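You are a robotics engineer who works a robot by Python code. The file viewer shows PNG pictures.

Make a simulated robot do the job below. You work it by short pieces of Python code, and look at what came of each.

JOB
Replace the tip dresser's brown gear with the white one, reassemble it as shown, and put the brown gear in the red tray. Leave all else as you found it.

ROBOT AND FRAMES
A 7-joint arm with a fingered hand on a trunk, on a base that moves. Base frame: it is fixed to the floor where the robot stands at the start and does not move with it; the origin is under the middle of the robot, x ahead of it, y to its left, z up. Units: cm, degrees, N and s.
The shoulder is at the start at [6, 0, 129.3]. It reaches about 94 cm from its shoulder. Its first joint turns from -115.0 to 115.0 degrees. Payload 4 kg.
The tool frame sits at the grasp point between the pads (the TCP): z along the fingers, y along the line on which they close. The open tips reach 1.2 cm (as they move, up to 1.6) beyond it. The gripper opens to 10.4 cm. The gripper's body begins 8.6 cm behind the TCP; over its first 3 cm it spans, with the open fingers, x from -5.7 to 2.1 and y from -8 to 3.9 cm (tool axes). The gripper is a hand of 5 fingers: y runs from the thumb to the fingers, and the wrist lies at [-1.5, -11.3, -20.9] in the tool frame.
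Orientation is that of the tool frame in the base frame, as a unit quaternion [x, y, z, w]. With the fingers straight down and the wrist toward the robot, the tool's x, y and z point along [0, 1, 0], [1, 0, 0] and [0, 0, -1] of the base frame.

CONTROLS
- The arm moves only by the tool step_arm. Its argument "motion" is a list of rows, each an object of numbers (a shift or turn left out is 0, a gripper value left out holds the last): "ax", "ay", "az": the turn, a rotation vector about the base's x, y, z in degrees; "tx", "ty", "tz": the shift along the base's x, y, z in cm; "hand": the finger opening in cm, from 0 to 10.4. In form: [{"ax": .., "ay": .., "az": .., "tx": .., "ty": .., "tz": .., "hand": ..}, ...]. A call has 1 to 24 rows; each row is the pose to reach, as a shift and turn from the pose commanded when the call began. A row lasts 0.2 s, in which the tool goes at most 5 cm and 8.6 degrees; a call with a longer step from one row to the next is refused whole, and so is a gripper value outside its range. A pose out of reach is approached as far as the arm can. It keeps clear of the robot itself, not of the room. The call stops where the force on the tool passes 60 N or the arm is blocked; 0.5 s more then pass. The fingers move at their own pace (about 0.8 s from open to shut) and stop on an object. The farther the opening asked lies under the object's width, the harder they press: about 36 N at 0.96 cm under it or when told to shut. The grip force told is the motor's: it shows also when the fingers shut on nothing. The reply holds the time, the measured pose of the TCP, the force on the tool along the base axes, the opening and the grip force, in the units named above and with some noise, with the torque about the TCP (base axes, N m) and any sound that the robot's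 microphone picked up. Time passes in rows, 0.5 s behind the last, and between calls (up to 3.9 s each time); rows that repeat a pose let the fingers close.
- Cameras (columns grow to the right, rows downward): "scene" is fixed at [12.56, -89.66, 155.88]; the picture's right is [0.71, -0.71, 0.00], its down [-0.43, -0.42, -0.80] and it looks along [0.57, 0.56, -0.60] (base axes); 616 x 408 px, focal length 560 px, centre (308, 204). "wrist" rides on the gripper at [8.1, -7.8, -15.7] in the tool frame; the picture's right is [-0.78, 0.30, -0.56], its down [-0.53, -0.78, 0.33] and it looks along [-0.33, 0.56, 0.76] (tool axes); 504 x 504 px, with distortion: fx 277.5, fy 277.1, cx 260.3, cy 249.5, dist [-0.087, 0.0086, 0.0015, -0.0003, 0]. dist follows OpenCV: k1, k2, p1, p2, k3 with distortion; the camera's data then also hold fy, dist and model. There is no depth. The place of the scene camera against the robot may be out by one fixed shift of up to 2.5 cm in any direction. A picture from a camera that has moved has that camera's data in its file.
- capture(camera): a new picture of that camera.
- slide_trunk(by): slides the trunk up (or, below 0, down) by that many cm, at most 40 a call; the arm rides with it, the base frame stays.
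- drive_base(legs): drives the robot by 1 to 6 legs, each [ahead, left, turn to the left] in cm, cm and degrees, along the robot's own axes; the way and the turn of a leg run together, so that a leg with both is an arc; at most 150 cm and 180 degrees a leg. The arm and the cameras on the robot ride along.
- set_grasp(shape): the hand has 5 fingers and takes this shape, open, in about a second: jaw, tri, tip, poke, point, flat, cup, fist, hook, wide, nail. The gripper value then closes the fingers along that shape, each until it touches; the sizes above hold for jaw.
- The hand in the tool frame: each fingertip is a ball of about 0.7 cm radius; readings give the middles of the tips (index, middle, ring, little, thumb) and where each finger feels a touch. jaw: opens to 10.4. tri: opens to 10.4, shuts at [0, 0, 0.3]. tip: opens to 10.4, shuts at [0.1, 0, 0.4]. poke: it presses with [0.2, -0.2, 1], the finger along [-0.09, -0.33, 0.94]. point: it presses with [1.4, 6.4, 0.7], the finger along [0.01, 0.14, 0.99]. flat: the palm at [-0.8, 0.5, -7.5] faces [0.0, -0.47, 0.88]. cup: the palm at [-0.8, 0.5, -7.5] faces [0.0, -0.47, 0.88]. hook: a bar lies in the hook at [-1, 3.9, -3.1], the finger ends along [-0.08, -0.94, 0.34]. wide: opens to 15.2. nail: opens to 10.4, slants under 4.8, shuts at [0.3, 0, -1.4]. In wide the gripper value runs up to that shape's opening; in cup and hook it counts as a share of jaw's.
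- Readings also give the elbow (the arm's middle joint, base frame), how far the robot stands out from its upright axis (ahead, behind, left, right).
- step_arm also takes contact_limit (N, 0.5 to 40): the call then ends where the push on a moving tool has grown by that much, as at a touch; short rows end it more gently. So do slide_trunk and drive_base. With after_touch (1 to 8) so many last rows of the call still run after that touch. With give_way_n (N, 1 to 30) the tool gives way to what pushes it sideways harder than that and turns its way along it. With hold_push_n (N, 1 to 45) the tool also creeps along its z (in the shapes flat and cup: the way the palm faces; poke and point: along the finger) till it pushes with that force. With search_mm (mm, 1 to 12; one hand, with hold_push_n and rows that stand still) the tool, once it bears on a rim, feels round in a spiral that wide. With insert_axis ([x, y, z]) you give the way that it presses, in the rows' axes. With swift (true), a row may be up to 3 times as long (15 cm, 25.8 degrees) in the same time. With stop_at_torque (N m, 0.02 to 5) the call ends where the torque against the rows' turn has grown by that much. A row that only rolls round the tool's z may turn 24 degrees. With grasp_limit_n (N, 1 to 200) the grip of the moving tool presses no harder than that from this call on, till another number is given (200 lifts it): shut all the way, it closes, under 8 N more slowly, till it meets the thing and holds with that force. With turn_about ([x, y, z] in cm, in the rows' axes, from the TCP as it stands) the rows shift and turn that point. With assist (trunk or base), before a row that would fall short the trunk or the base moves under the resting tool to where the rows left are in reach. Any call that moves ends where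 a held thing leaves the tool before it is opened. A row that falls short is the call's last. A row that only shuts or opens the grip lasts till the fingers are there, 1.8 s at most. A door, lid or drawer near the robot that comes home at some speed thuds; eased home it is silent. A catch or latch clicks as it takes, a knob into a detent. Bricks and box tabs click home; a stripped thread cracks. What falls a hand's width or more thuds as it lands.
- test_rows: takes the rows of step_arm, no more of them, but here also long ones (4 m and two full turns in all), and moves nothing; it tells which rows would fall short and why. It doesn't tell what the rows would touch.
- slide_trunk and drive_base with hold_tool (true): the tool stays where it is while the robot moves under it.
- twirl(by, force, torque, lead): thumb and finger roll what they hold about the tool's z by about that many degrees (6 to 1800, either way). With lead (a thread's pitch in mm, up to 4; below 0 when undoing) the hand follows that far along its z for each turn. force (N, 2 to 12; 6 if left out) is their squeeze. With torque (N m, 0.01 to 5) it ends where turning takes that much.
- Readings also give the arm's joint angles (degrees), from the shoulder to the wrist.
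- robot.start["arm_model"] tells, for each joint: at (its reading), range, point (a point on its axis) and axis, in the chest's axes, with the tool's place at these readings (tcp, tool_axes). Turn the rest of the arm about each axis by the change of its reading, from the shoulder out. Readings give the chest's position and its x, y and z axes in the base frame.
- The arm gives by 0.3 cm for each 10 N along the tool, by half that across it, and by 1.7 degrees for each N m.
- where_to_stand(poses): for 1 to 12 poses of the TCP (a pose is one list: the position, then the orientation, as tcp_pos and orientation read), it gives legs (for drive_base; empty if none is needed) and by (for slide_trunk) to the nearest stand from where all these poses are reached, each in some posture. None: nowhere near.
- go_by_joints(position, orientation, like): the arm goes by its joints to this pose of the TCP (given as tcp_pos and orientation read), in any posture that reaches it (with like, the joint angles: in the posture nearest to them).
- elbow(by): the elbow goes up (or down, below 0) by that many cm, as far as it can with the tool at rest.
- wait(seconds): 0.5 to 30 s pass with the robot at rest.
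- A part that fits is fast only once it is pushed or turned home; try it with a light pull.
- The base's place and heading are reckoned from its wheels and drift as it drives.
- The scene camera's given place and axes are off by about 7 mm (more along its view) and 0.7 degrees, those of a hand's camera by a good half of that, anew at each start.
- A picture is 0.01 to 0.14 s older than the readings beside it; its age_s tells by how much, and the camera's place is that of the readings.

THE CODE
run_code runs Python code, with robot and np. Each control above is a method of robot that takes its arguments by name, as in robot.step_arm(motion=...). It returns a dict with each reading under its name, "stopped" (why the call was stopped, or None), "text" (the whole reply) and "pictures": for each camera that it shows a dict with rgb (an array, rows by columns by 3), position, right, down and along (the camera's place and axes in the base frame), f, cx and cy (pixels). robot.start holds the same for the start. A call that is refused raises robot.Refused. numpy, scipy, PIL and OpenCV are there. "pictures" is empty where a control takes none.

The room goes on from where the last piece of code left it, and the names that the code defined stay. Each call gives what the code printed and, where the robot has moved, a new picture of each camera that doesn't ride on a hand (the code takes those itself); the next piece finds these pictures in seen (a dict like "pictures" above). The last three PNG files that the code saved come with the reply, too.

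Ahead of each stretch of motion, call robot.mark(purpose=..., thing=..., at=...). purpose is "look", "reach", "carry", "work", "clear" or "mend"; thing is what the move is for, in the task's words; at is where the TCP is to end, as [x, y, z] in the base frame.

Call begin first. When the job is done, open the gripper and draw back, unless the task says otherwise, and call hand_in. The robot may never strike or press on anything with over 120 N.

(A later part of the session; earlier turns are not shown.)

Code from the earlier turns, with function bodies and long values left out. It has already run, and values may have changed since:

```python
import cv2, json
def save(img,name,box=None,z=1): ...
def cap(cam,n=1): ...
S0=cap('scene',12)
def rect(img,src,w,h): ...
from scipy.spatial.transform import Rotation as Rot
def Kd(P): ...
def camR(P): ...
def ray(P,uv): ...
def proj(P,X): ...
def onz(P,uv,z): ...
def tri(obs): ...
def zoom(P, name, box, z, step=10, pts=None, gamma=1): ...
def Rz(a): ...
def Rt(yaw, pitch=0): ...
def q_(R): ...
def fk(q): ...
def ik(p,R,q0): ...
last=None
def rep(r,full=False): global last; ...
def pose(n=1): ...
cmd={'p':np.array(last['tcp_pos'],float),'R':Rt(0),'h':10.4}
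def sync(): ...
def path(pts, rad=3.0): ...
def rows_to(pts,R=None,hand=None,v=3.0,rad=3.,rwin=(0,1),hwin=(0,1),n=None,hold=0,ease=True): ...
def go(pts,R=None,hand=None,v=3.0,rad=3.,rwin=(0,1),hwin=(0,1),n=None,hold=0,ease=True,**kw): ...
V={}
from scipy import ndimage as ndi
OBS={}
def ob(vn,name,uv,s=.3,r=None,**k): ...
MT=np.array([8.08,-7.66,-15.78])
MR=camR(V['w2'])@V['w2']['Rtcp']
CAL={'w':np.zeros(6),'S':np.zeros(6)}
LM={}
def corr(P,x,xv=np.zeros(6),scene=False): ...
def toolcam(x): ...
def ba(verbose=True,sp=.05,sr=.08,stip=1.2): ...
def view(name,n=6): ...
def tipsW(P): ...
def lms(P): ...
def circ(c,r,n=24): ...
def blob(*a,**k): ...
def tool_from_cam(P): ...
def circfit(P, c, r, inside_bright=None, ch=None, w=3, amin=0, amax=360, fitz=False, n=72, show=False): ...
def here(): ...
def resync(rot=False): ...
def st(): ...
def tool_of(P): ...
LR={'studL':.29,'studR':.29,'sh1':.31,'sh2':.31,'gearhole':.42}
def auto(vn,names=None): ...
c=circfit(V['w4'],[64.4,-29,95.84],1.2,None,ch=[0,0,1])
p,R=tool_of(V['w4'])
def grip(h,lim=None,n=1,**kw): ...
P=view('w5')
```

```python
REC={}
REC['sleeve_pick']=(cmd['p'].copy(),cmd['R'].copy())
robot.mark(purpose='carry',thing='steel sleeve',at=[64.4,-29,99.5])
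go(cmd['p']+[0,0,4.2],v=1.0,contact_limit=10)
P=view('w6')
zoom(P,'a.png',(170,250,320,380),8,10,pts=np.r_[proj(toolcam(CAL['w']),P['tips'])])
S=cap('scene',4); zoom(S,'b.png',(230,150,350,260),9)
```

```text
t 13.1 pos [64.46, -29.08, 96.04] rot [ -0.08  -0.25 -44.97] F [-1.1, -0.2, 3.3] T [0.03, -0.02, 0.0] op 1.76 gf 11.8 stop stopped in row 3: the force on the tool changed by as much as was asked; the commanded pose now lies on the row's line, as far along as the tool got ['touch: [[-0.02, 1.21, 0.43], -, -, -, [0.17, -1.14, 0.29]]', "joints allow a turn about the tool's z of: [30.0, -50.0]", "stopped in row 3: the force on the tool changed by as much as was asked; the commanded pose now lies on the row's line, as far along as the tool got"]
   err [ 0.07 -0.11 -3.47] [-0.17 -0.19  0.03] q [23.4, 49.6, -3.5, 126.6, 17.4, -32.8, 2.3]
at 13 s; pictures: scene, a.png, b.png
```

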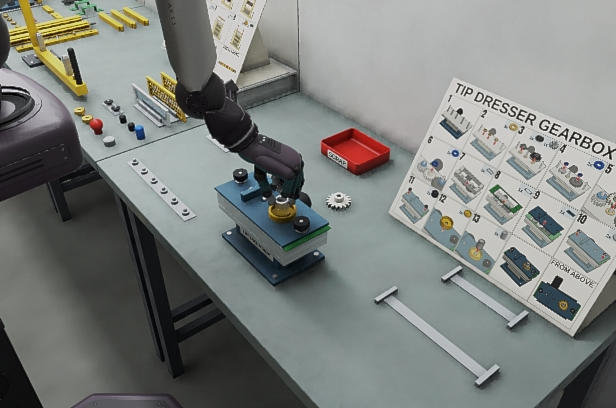

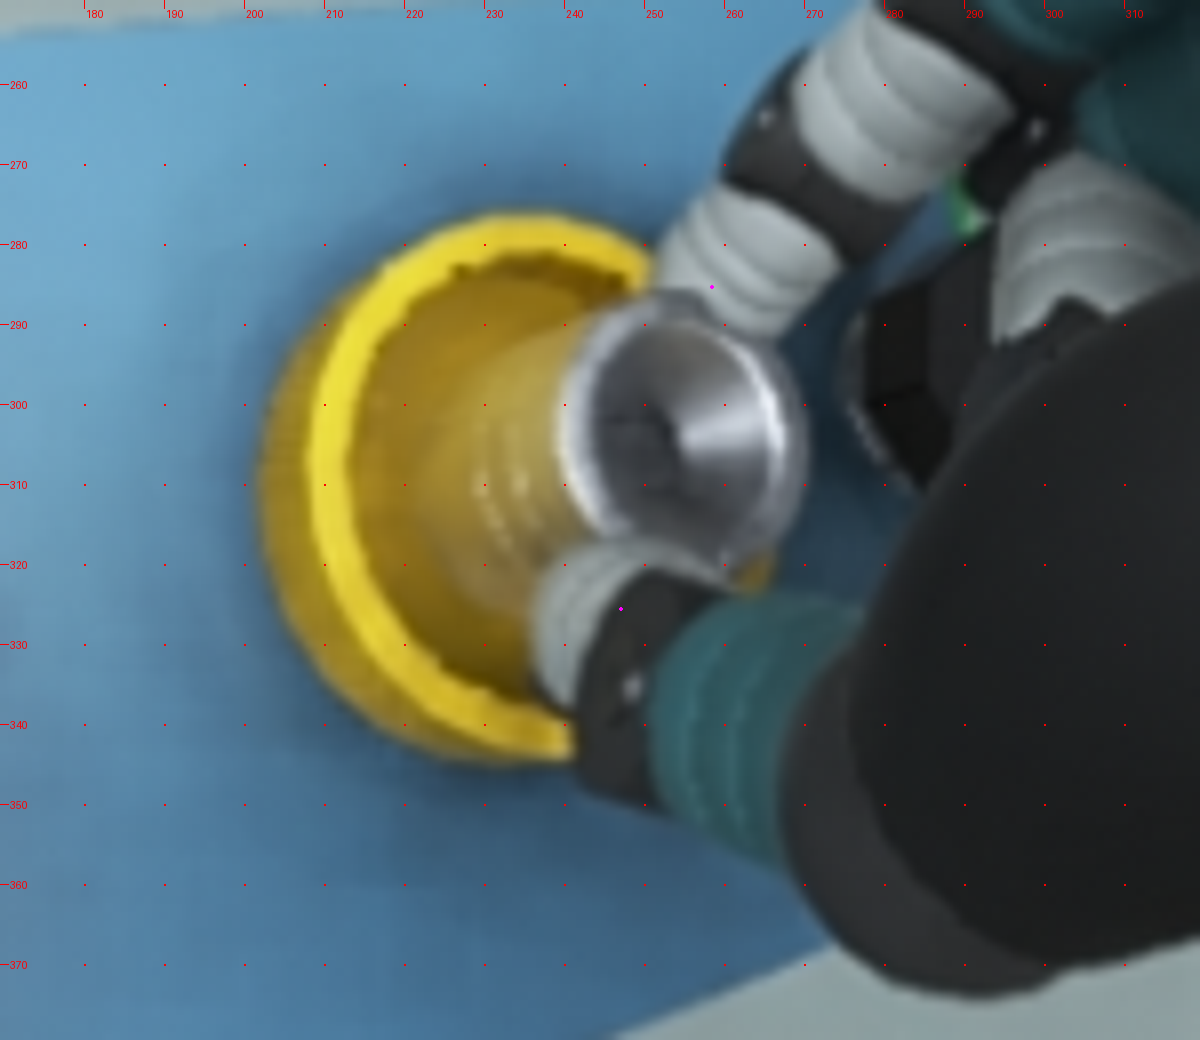

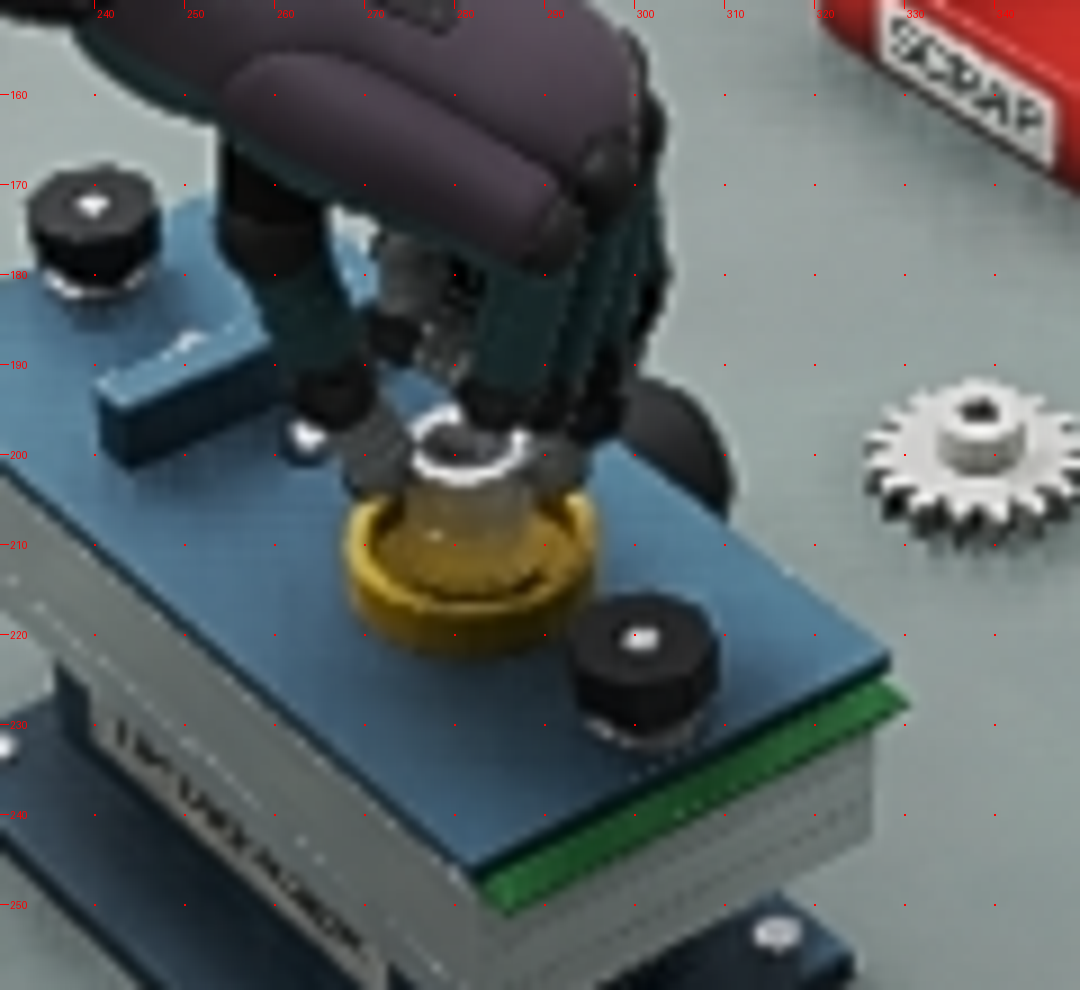

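```python
auto('w6',['studL','sh1','sh2','gearhole']); ba(False,sp=.07,sr=.1)
p,R=tool_of(V['w6']);print(p)
for z in (95.85,96.0,96.15): print(circfit(V['w6'],[64.41,-28.86,z],.9,False,ch=[0,0,1],w=2))
for z in (95.85,96.0): print(circfit(V['w4'],[64.41,-28.86,z],.9,False,ch=[0,0,1],w=2))
cmd['p']=p
robot.mark(purpose='mend',thing='steel sleeve',at=[64.4,-28.95,95.1])
rows=[{'hand':3.1},{'hand':3.1,'tz':-.45},{'hand':3.1,'tz':95.1-p[2]}]
rep(robot.step_arm(motion=rows)); cmd['p'][2]=95.1
r=grip(0,36)
P=view('w7')
zoom(P,'a.png',(190,250,320,370),9,10,pts=np.r_[proj(toolcam(CAL['w']),P['tips'])])
```

```text
sh1 [ 84.7  345.72] (84.89, 344.44) 5.82 5.76 True
    sh2 [158.57 329.34] (158.5, 328.21) 4.85 4.66 True
    gearhole [ 95.03 154.44] (94.9, 153.95) 3.75 4.26 True
cam [ 0.02  0.14 -0.01 -0.12  0.17  0.04] [0.09 0.08 0.13 0.19 0.2  0.17] scene [-0.18  0.55 -1.15 -0.16 -0.17 -0.66] cost 8.484101948292468 160
({'w1': {}, 'w2': {}, 'w3': {}, 'w4': {}, 'w6': {}, 'S': {}}, [array([1.26, 0.5 ]), array([-0.66, -0.51]), array([0.11, 0.14]), array([-0.51,  0.05]), array([-0.53,  0.09]), array([0.64, 0.15])])
[ 64.35 -28.95  96.05]
(array([ 64.45, -28.95,  95.85]), 0.941, 0.009, 64)
(array([ 64.45, -28.84,  96.  ]), 0.932, 0.009, 64)
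(array([ 64.45, -28.74,  96.15]), 0.923, 0.009, 64)
(array([ 64.44, -28.86,  95.85]), 0.922, 0.015, 72)
(array([ 64.45, -28.75,  96.  ]), 0.913, 0.016, 72)
t 14.8 pos [64.39, -29.13, 95.17] rot [ -0.17   0.   -44.97] F [-0.1, 0.4, 1.3] T [-0.01, -0.05, -0.02] op 3.0 gf 0.1 stop None ['touch: [[0.27, 2.52, 1.27], -, -, -, -]', "joints allow a turn about the tool's z of: [30.0, -60.0]"]
t 16.3 pos [64.3, -29.21, 95.11] rot [ -0.17   0.   -44.97] F [-1.7, -1.7, -0.6] T [0.01, 0.0, 0.0] op 1.56 gf 16.5 stop None ['mean force: [-0.48, -0.16, 1.62]', 'touch: [[0.09, 1.31, 0.45], -, -, -, [0.11, -1.27, 0.32]]', "joints allow a turn about the tool's z of: [30.0, -60.0]"]
   tips [[0.01, 1.61, 0.43], [0.02, -1.62, 0.3]]
at 16 s; pictures: scene, a.png
```

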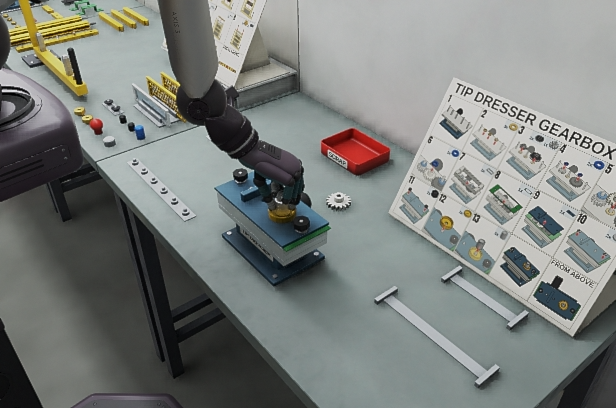

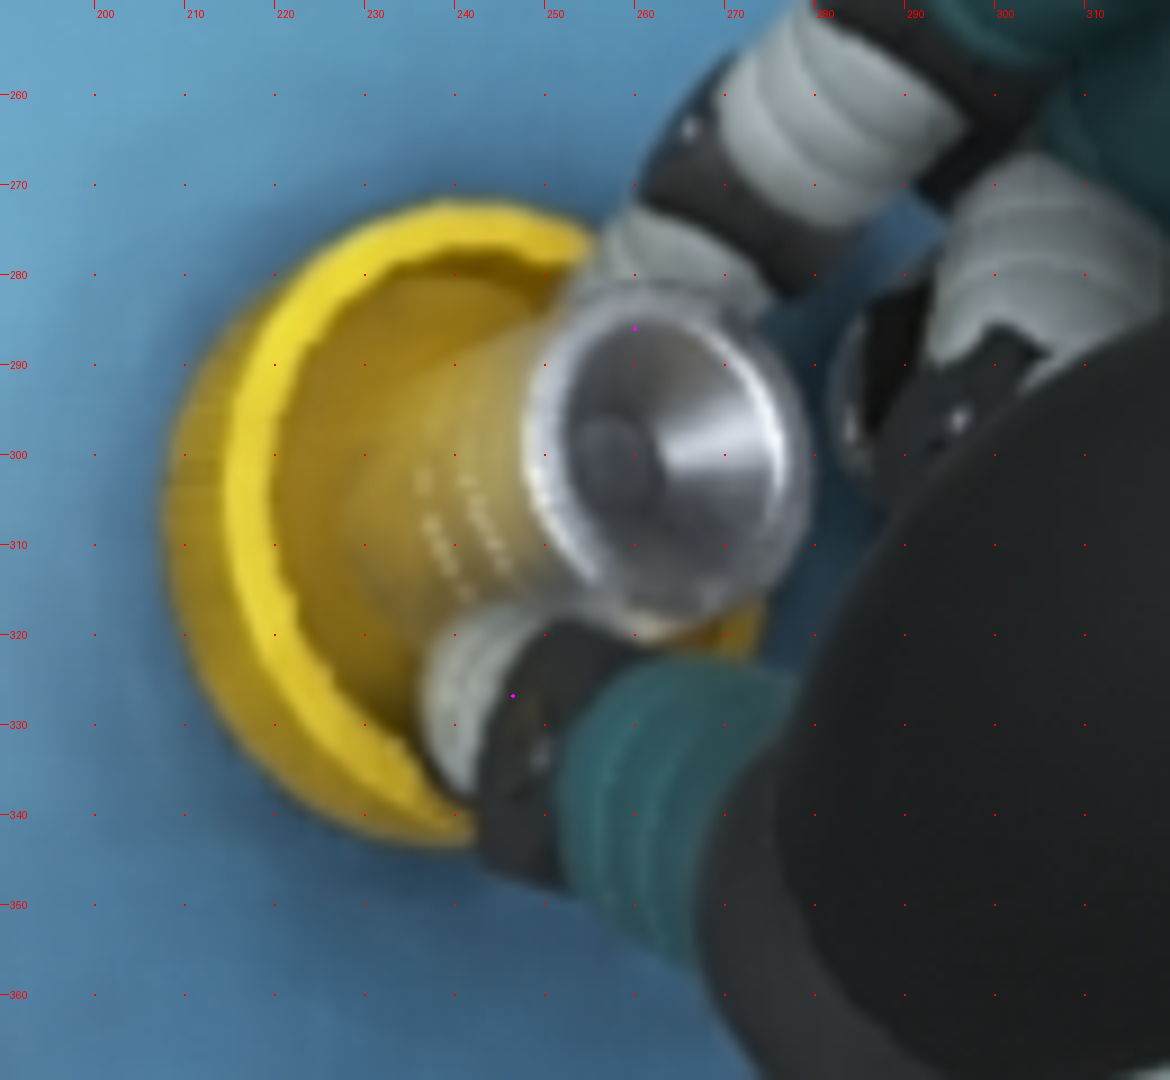

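```python
robot.mark(purpose='work',thing='steel sleeve',at=[64.4,-28.95,95.8])
go(cmd['p']+[0,0,.7],n=5,ease=False,contact_limit=30)
P=view('w8')
zoom(P,'a.png',(190,250,320,370),9,10,pts=np.r_[proj(toolcam(CAL['w']),P['tips'])])
S=cap('scene',4); zoom(S,'b.png',(230,150,350,260),9)
```

```text
t 17.6 pos [64.26, -29.12, 95.19] rot [ -0.08   0.25 -44.82] F [-1.6, -1.7, -10.9] T [-0.03, 0.01, 0.0] op 1.52 gf 35.6 stop None ['touch: [[0.0, 1.38, 0.42], -, -, -, [0.16, -1.07, 0.26]]', "joints allow a turn about the tool's z of: [30.0, -60.0]"]
   err [-0.09 -0.17 -0.61] [0.02 0.26 0.18] q [23.5, 51.1, -3.3, 126.2, 17.2, -33.5, 2.6]
at 18 s; pictures: scene, a.png, b.png
```

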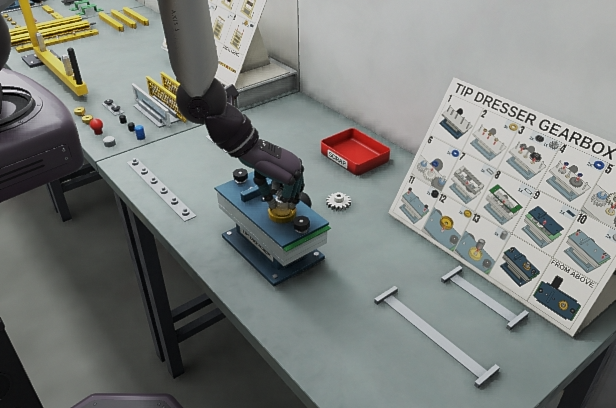

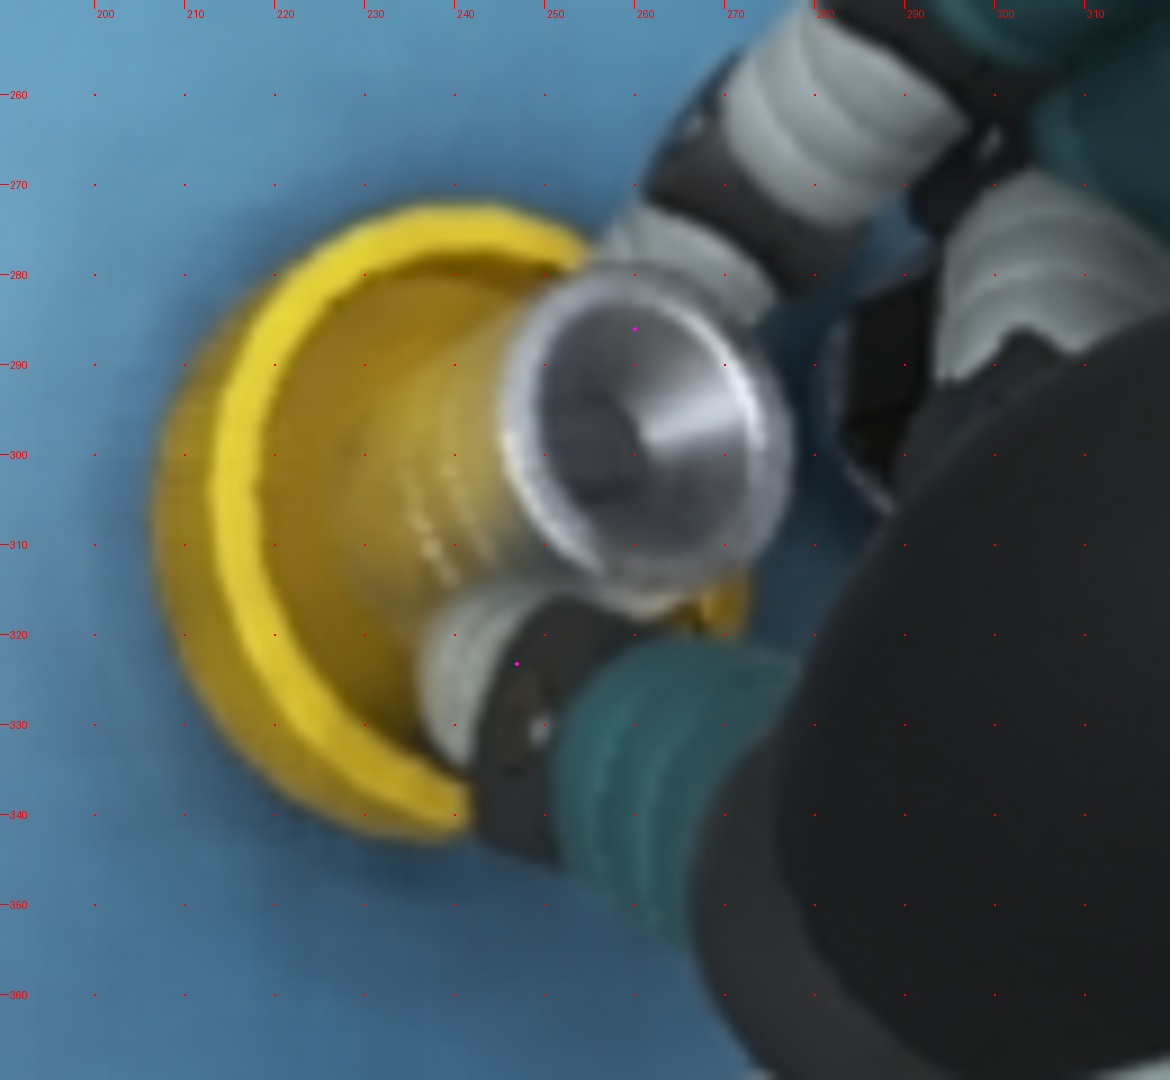

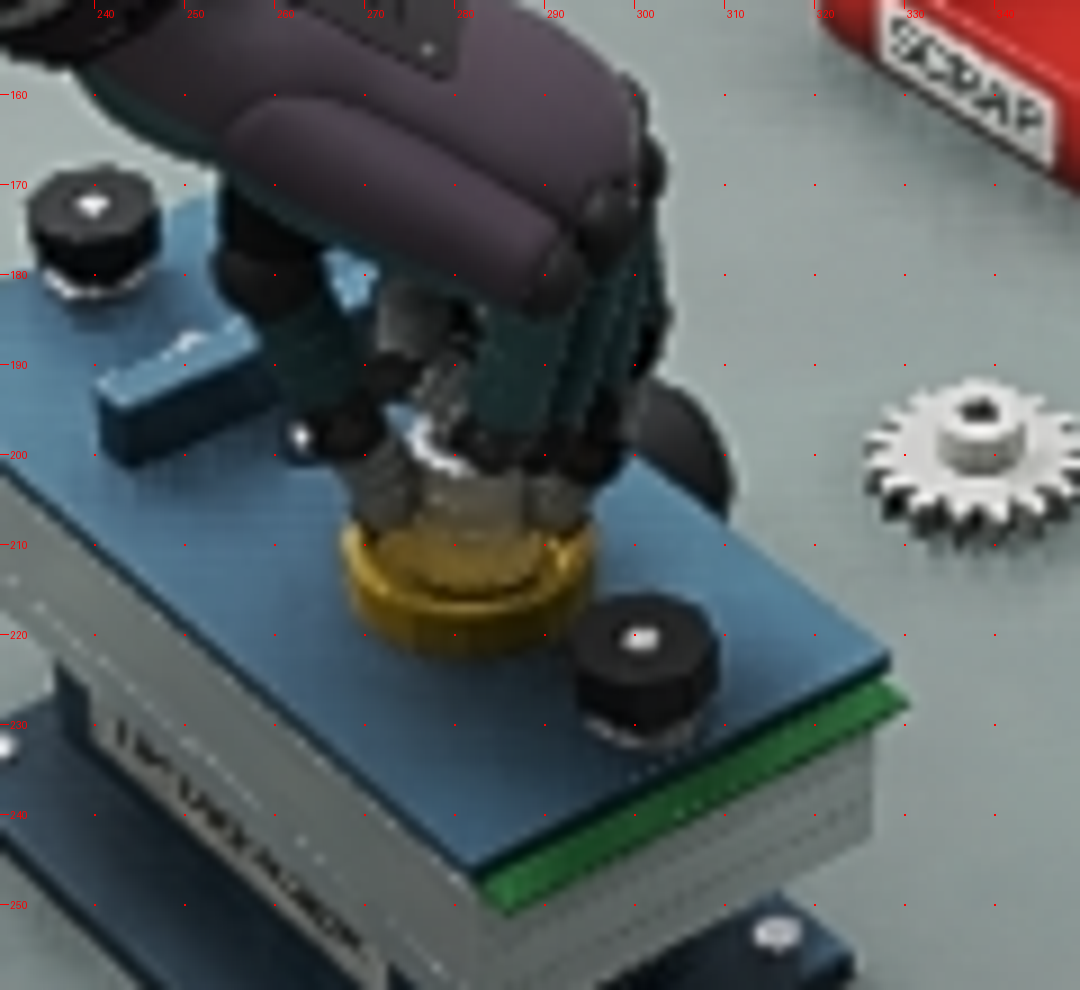

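```python
zoom(V['w8'],'a.png',(160,0,400,160),6,0)
zoom(S0,'b.png',(395,175,515,285),12,0)
zoom(V['w2'],'c.png',(200,100,350,220),9,0)
```

```text
at 18 s; pictures: a.png, b.png, c.png
```

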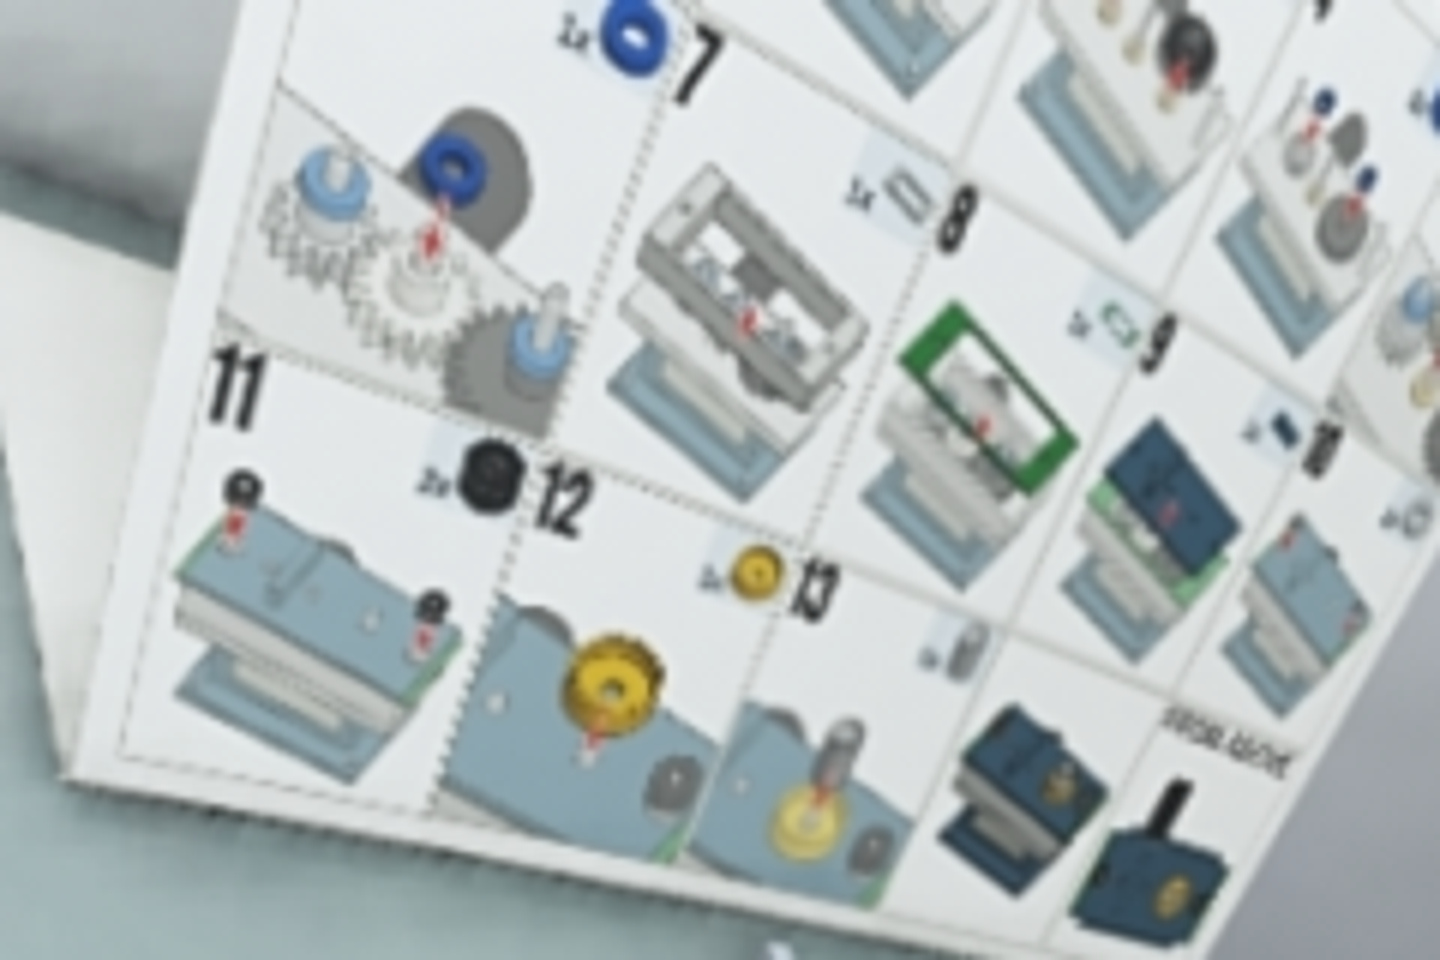

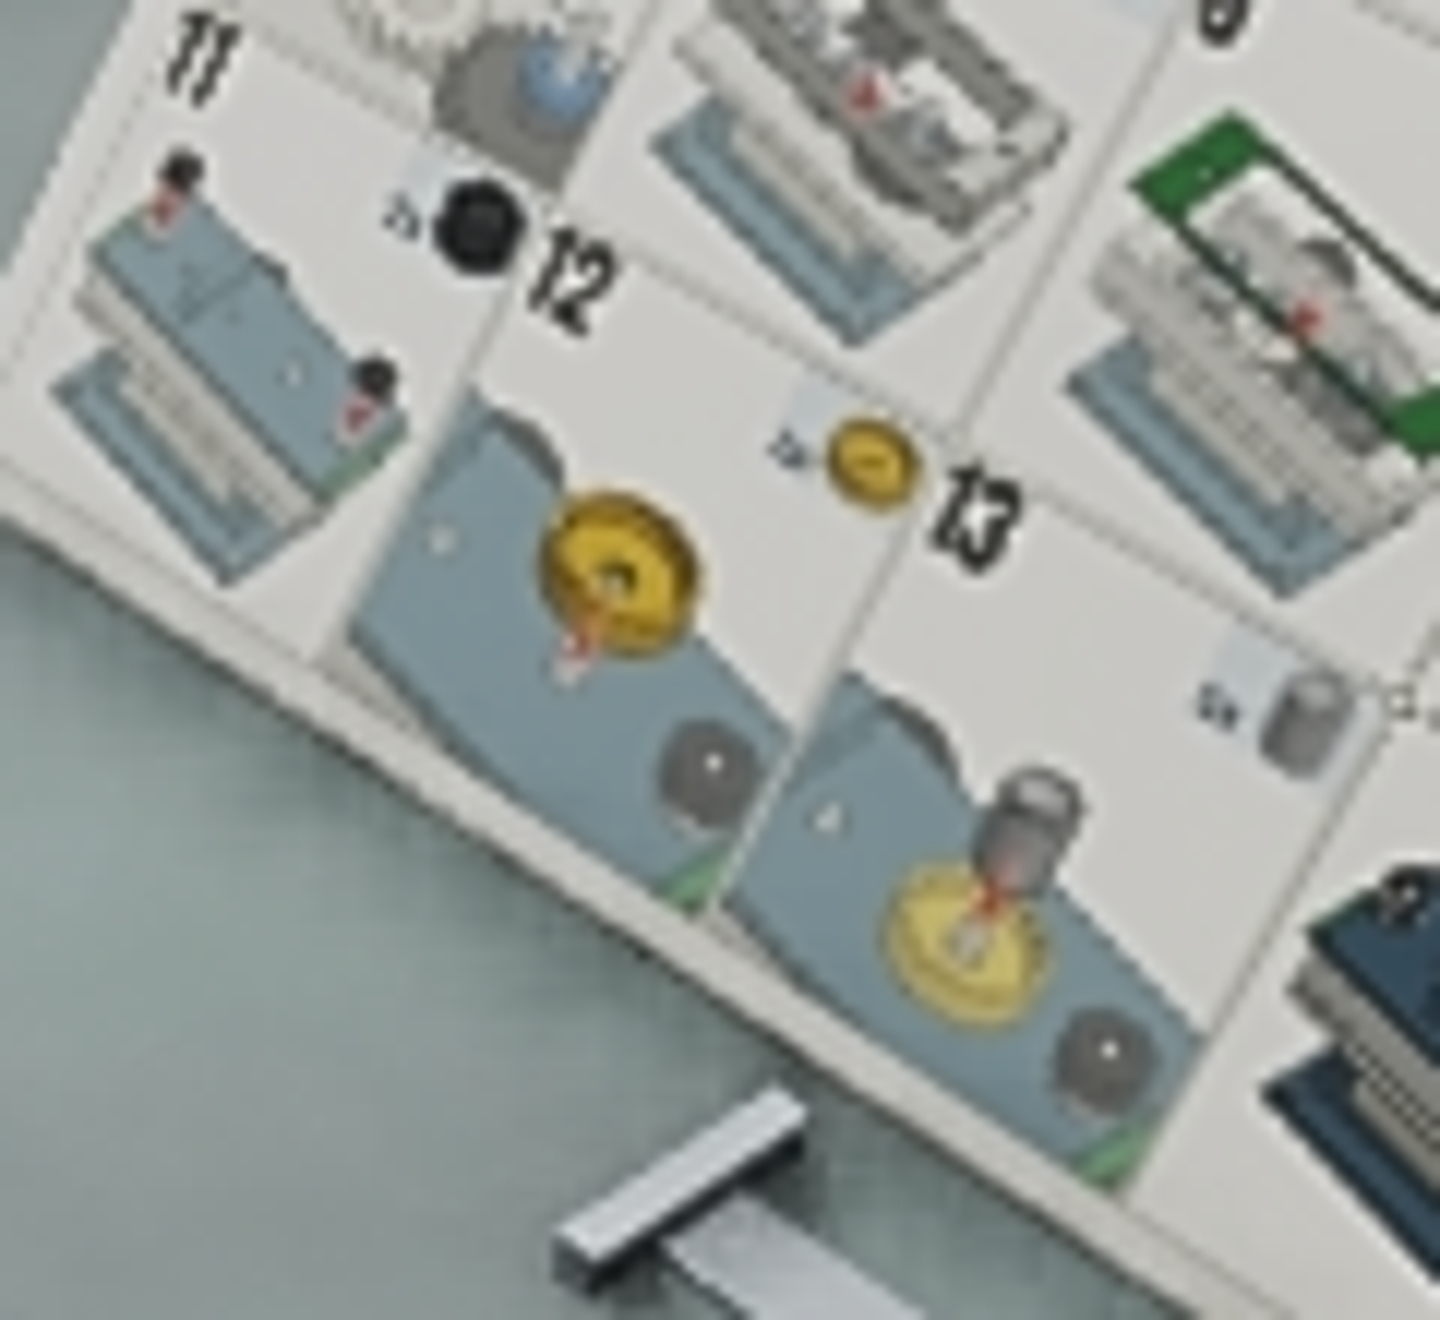

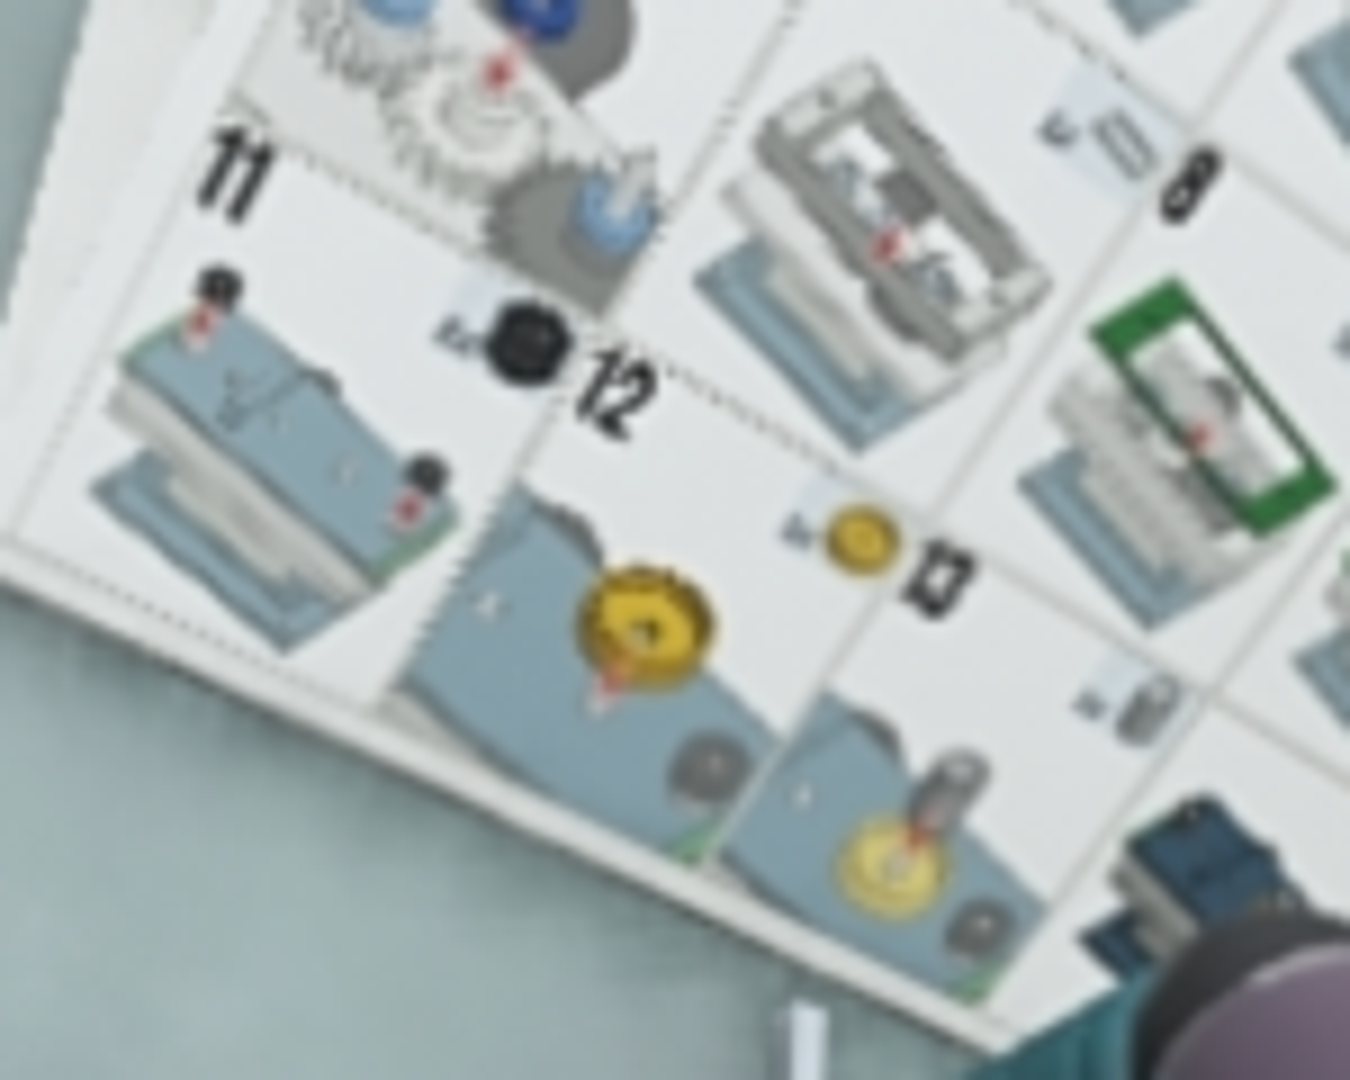

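```python
for v in ['w5','w7','w8']: auto(v,['sh1','sh2','gearhole'])
ba(False,sp=.07,sr=.1)
for v in ['w4','w5','w6','w7','w8']:
    p,R=tool_of(V[v]); print(v,p,Rot.from_matrix(R@Rt(-45).T).as_rotvec(degrees=True))
    for z in (95.87,96.0,96.2):
        c=circfit(V[v],[64.45,-28.8,z],.92,False,ch=[0,0,1],w=3); print('    ',c,R.T@(c[0]-p))
    print('    cup',circfit(V[v],[64.43,-28.87,93.82],2.5,True,ch=[1,0,0],w=2,amin=-20,amax=170))
```

```text
sh1 [ 84.08 342.62] (84.94, 343.94) 6.08 5.96 True
    sh2 [160.87 325.8 ] (161.43, 327.03) 5.02 4.74 True
    gearhole [ 94.84 147.72] (95.28, 148.79) 3.82 4.28 True
    sh1 [ 84.05 341.89] (85.48, 342.15) 6.17 6.08 True
    sh2 [162.   325.21] (162.96, 325.32) 5.08 4.86 True
    gearhole [ 95.88 146.19] (96.22, 146.51) 3.84 4.39 True
    sh1 [ 83.34 341.72] (85.54, 341.43) 6.04 5.95 True
    sh2 [159.83 325.22] (162.08, 324.88) 5.0 4.79 True
    gearhole [ 94.72 147.89] (96.2, 147.31) 3.81 4.35 True
cam [ 0.02  0.14 -0.01 -0.12  0.14  0.04] [0.09 0.08 0.13 0.19 0.19 0.17] scene [-0.14  0.63 -1.19 -0.15 -0.18 -0.66] cost 11.227486678209555 196
({'w1': {}, 'w2': {}, 'w3': {}, 'w4': {}, 'w5': {}, 'w6': {}, 'w7': {}, 'w8': {}, 'S': {}}, [array([1.24, 0.49]), array([-0.66, -0.52]), array([0.12, 0.13]), array([-0.53,  0.04]), array([-0.54,  0.08]), array([0.64, 0.14])])
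w4 [ 64.39 -29.    95.32] [-0.07  0.07  0.16]
     (array([ 64.42, -28.88,  95.87]), 0.922, 0.015, 72) [ 0.11 -0.07 -0.55]
     (array([ 64.42, -28.78,  96.  ]), 0.914, 0.015, 72) [ 0.18 -0.13 -0.68]
     (array([ 64.43, -28.64,  96.2 ]), 0.903, 0.016, 72) [ 0.28 -0.23 -0.88]
    cup (array([ 64.42, -28.93,  93.82]), 2.524, 0.007, 60)
w5 [ 64.33 -29.02  95.22] [-0.04  0.07  0.12]
     (array([ 64.42, -28.87,  95.87]), 0.922, 0.014, 64) [ 0.17 -0.04 -0.65]
     (array([ 64.43, -28.77,  96.  ]), 0.912, 0.012, 64) [ 0.24 -0.1  -0.78]
     (array([ 64.43, -28.63,  96.2 ]), 0.901, 0.013, 64) [ 0.35 -0.2  -0.98]
    cup (array([ 64.41, -28.93,  93.82]), 2.525, 0.007, 63)
w6 [ 64.33 -28.98  96.06] [-0.15 -0.06  0.22]
     (array([ 64.42, -28.97,  95.87]), 0.94, 0.009, 64) [0.07 0.06 0.19]
     (array([ 64.42, -28.88,  96.  ]), 0.933, 0.008, 64) [ 0.13 -0.    0.06]
     (array([ 64.43, -28.74,  96.2 ]), 0.921, 0.008, 64) [ 0.24 -0.1  -0.14]
    cup (array([ 64.42, -28.94,  93.82]), 2.524, 0.007, 70)
w7 [ 64.29 -28.99  94.9 ] [-0.05  0.04  0.3 ]
     (array([ 64.47, -28.99,  95.87]), 0.934, 0.014, 60) [ 0.13  0.12 -0.97]
     (array([ 64.47, -28.89,  96.  ]), 0.925, 0.013, 60) [ 0.2   0.06 -1.1 ]
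     (array([ 64.47, -28.74,  96.2 ]), 0.914, 0.013, 60) [ 0.31 -0.05 -1.3 ]
    cup (array([ 64.41, -28.89,  93.82]), 2.512, 0.007, 63)
w8 [ 64.23 -28.96  95.22] [-0.    0.18  0.22]
     (array([ 64.6 , -29.03,  95.87]), 0.949, 0.017, 62) [ 0.21  0.31 -0.66]
     (array([ 64.6 , -28.94,  96.  ]), 0.942, 0.015, 62) [ 0.27  0.25 -0.79]
     (array([ 64.6 , -28.79,  96.2 ]), 0.928, 0.016, 62) [ 0.38  0.15 -0.99]
    cup (array([ 64.39, -28.93,  93.82]), 2.524, 0.007, 65)
at 18 s; pictures: none, as the robot has not moved
```

```python
robot.mark(purpose='work',thing='steel sleeve',at=[64.4,-28.8,96.5])
rows=[dict(tx=.04*min(1,i/2),ty=.18*min(1,i/2),tz=.14*i) for i in range(1,7)]
r=rep(robot.step_arm(motion=rows,contact_limit=16))
P=view('w9')
zoom(P,'a.png',(190,250,320,370),9,10,pts=np.r_[proj(toolcam(CAL['w']),P['tips'])])
S=cap('scene',4); zoom(S,'b.png',(230,150,350,260),9)
```

```text
t 19.3 pos [64.4, -28.92, 96.39] rot [  0.     0.17 -44.82] F [-0.2, 0.0, -1.6] T [0.03, -0.01, 0.0] op 1.71 gf 15.7 stop None ['touch: [[0.12, 1.19, 0.41], -, -, -, [0.15, -1.26, 0.29]]', "joints allow a turn about the tool's z of: [30.0, -50.0]", 'heard: pop']
at 19 s; pictures: scene, a.png, b.png
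```

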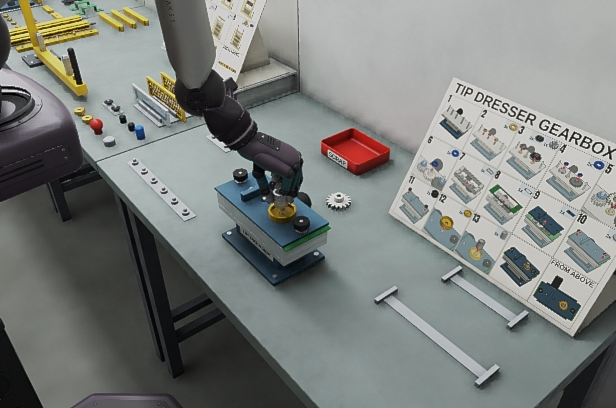

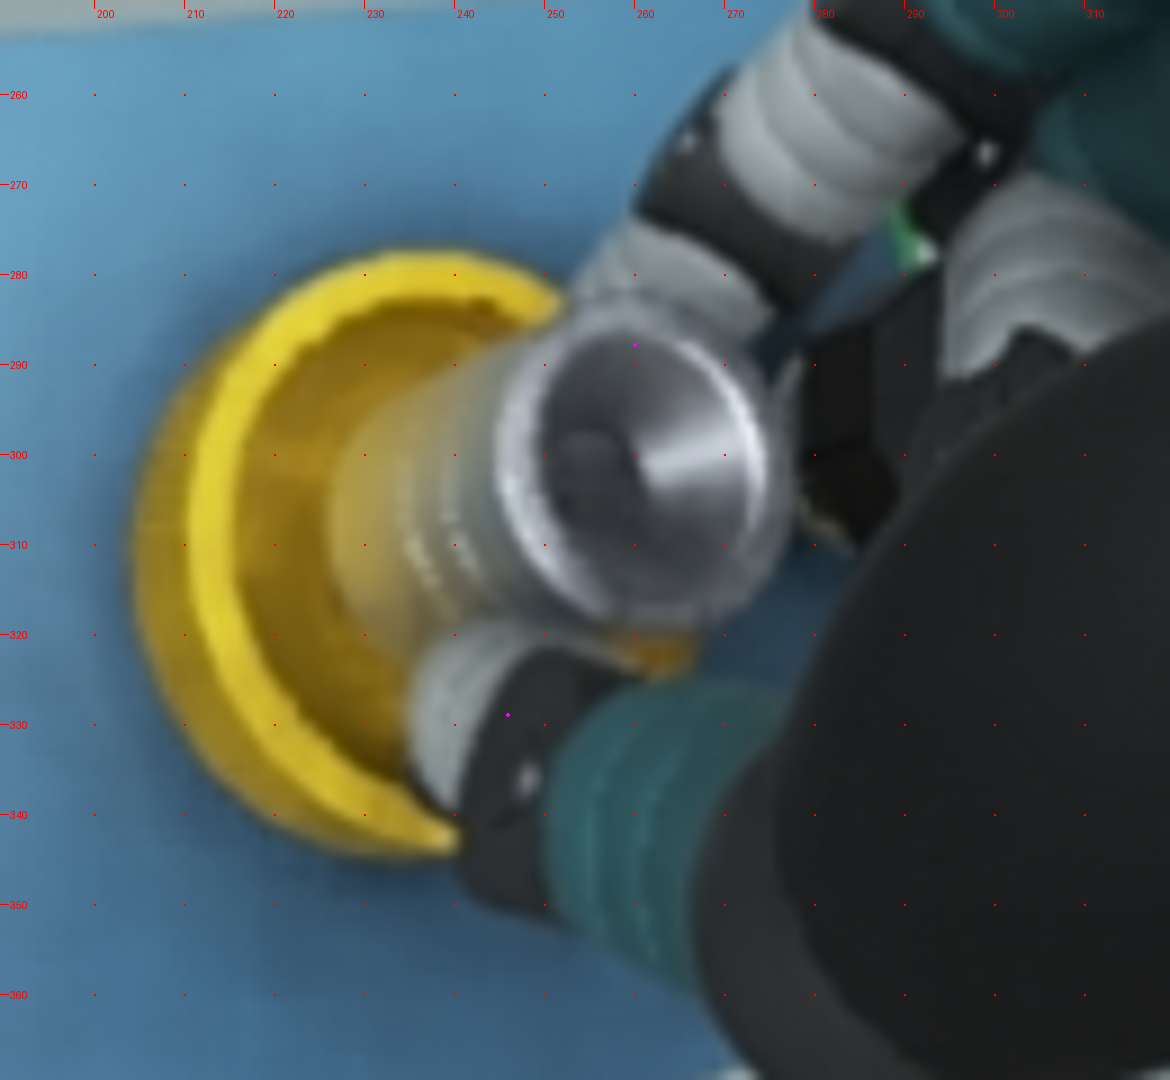

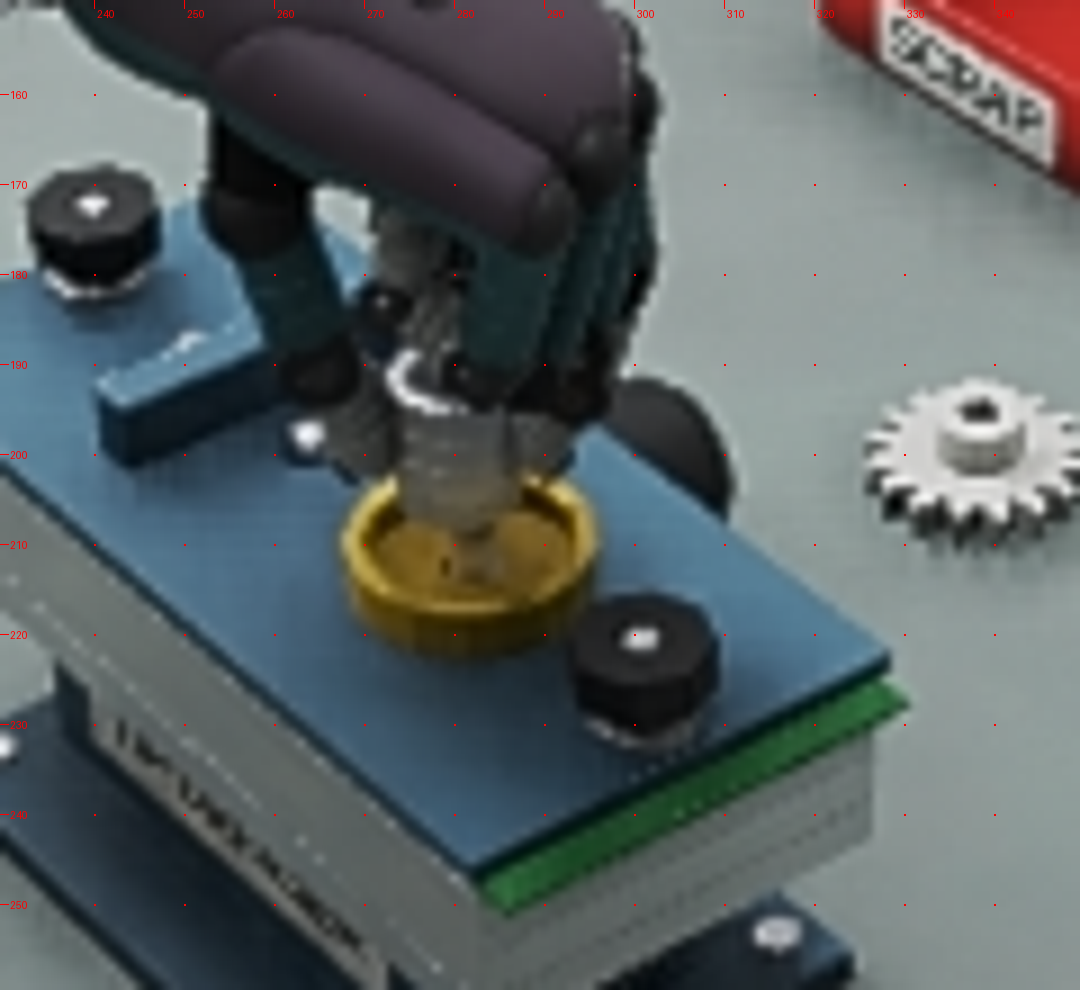

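```python
auto('w9',['sh1','sh2','gearhole'])
for v,uv in [('w1',(233.6,221.6)),('w2',(268,294.5)),('S',(376,299.7))]: ob(v,'restA',uv,.8)
ba(False,sp=.07,sr=.1); print('restA',LM['restA'])
p,R=tool_of(V['w9']);print(p)
cmd['p']=p.copy()
for k,uv in [('edge1',(97,163)),('edge2',(318,407)),('p1',(185.2,211.3)),('p2',(174,200.8)),('p3',(163.4,190.4)),('q1',(225.8,145)),('A2n',(476.5,382.5))]: print(k,onz(S0,uv,82.3))
robot.mark(purpose='carry',thing='steel sleeve',at=[57,-58,84.3])
go([p+[0,0,3.6],[57.5,-49,100],[57,-58,94],[57,-58,86.0]],v=3.2,rad=2.5,grasp_limit_n=12)
P=view('w10')
zoom(P,'a.png',(0,0,504,504),2,0)
zoom(P,'b.png',(190,250,320,370),9,10,pts=np.r_[proj(toolcam(CAL['w']),P['tips'])])
```

```text
sh1 [ 89.25 346.29] (90.79, 343.89) 5.67 5.56 True
    sh2 [160.87 330.06] (162.16, 328.04) 4.73 4.49 True
    gearhole [ 97.01 156.86] (98.11, 155.6) 3.72 4.27 True
cam [ 0.02  0.14 -0.   -0.12  0.12  0.02] [0.09 0.08 0.13 0.18 0.19 0.17] scene [-0.14  0.66 -1.23 -0.15 -0.16 -0.64] cost 13.007151796891097 214
({'w1': {}, 'w2': {}, 'w3': {}, 'w4': {}, 'w5': {}, 'w6': {}, 'w7': {}, 'w8': {}, 'w9': {}, 'S': {}}, [array([1.22, 0.46]), array([-0.66, -0.52]), array([0.13, 0.15]), array([-0.57,  0.01]), array([-0.57,  0.06]), array([0.63, 0.13])])
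restA [ 68.09 -48.63  82.77]
[ 64.41 -28.68  96.38]
edge1 [55.09 26.84 82.3 ]
edge2 [ 46.28 -56.11  82.3 ]
p1 [59.24 -3.73 82.3 ]
p2 [59.65  1.09 82.3 ]
p3 [60.15  6.04 82.3 ]
q1 [82.03 11.81 82.3 ]
A2n [ 66.24 -69.93  82.3 ]
t 23.4 pos [57.06, -58.29, 86.11] rot [  0.17   0.17 -44.82] F [0.3, -0.2, -0.9] T [0.01, 0.0, -0.04] op 1.85 gf 12.1 stop None ['touch: [[0.11, 1.24, 0.36], -, -, -, [0.17, -1.1, 0.26]]', "joints allow a turn about the tool's z of: [170.0, -120.0]"]
   err [ 0.06 -0.29  0.11] [0.21 0.09 0.18] q [73.6, 73.1, 9.9, 86.3, -31.1, -14.3, 3.8]
at 23 s; pictures: scene, a.png, b.png
```

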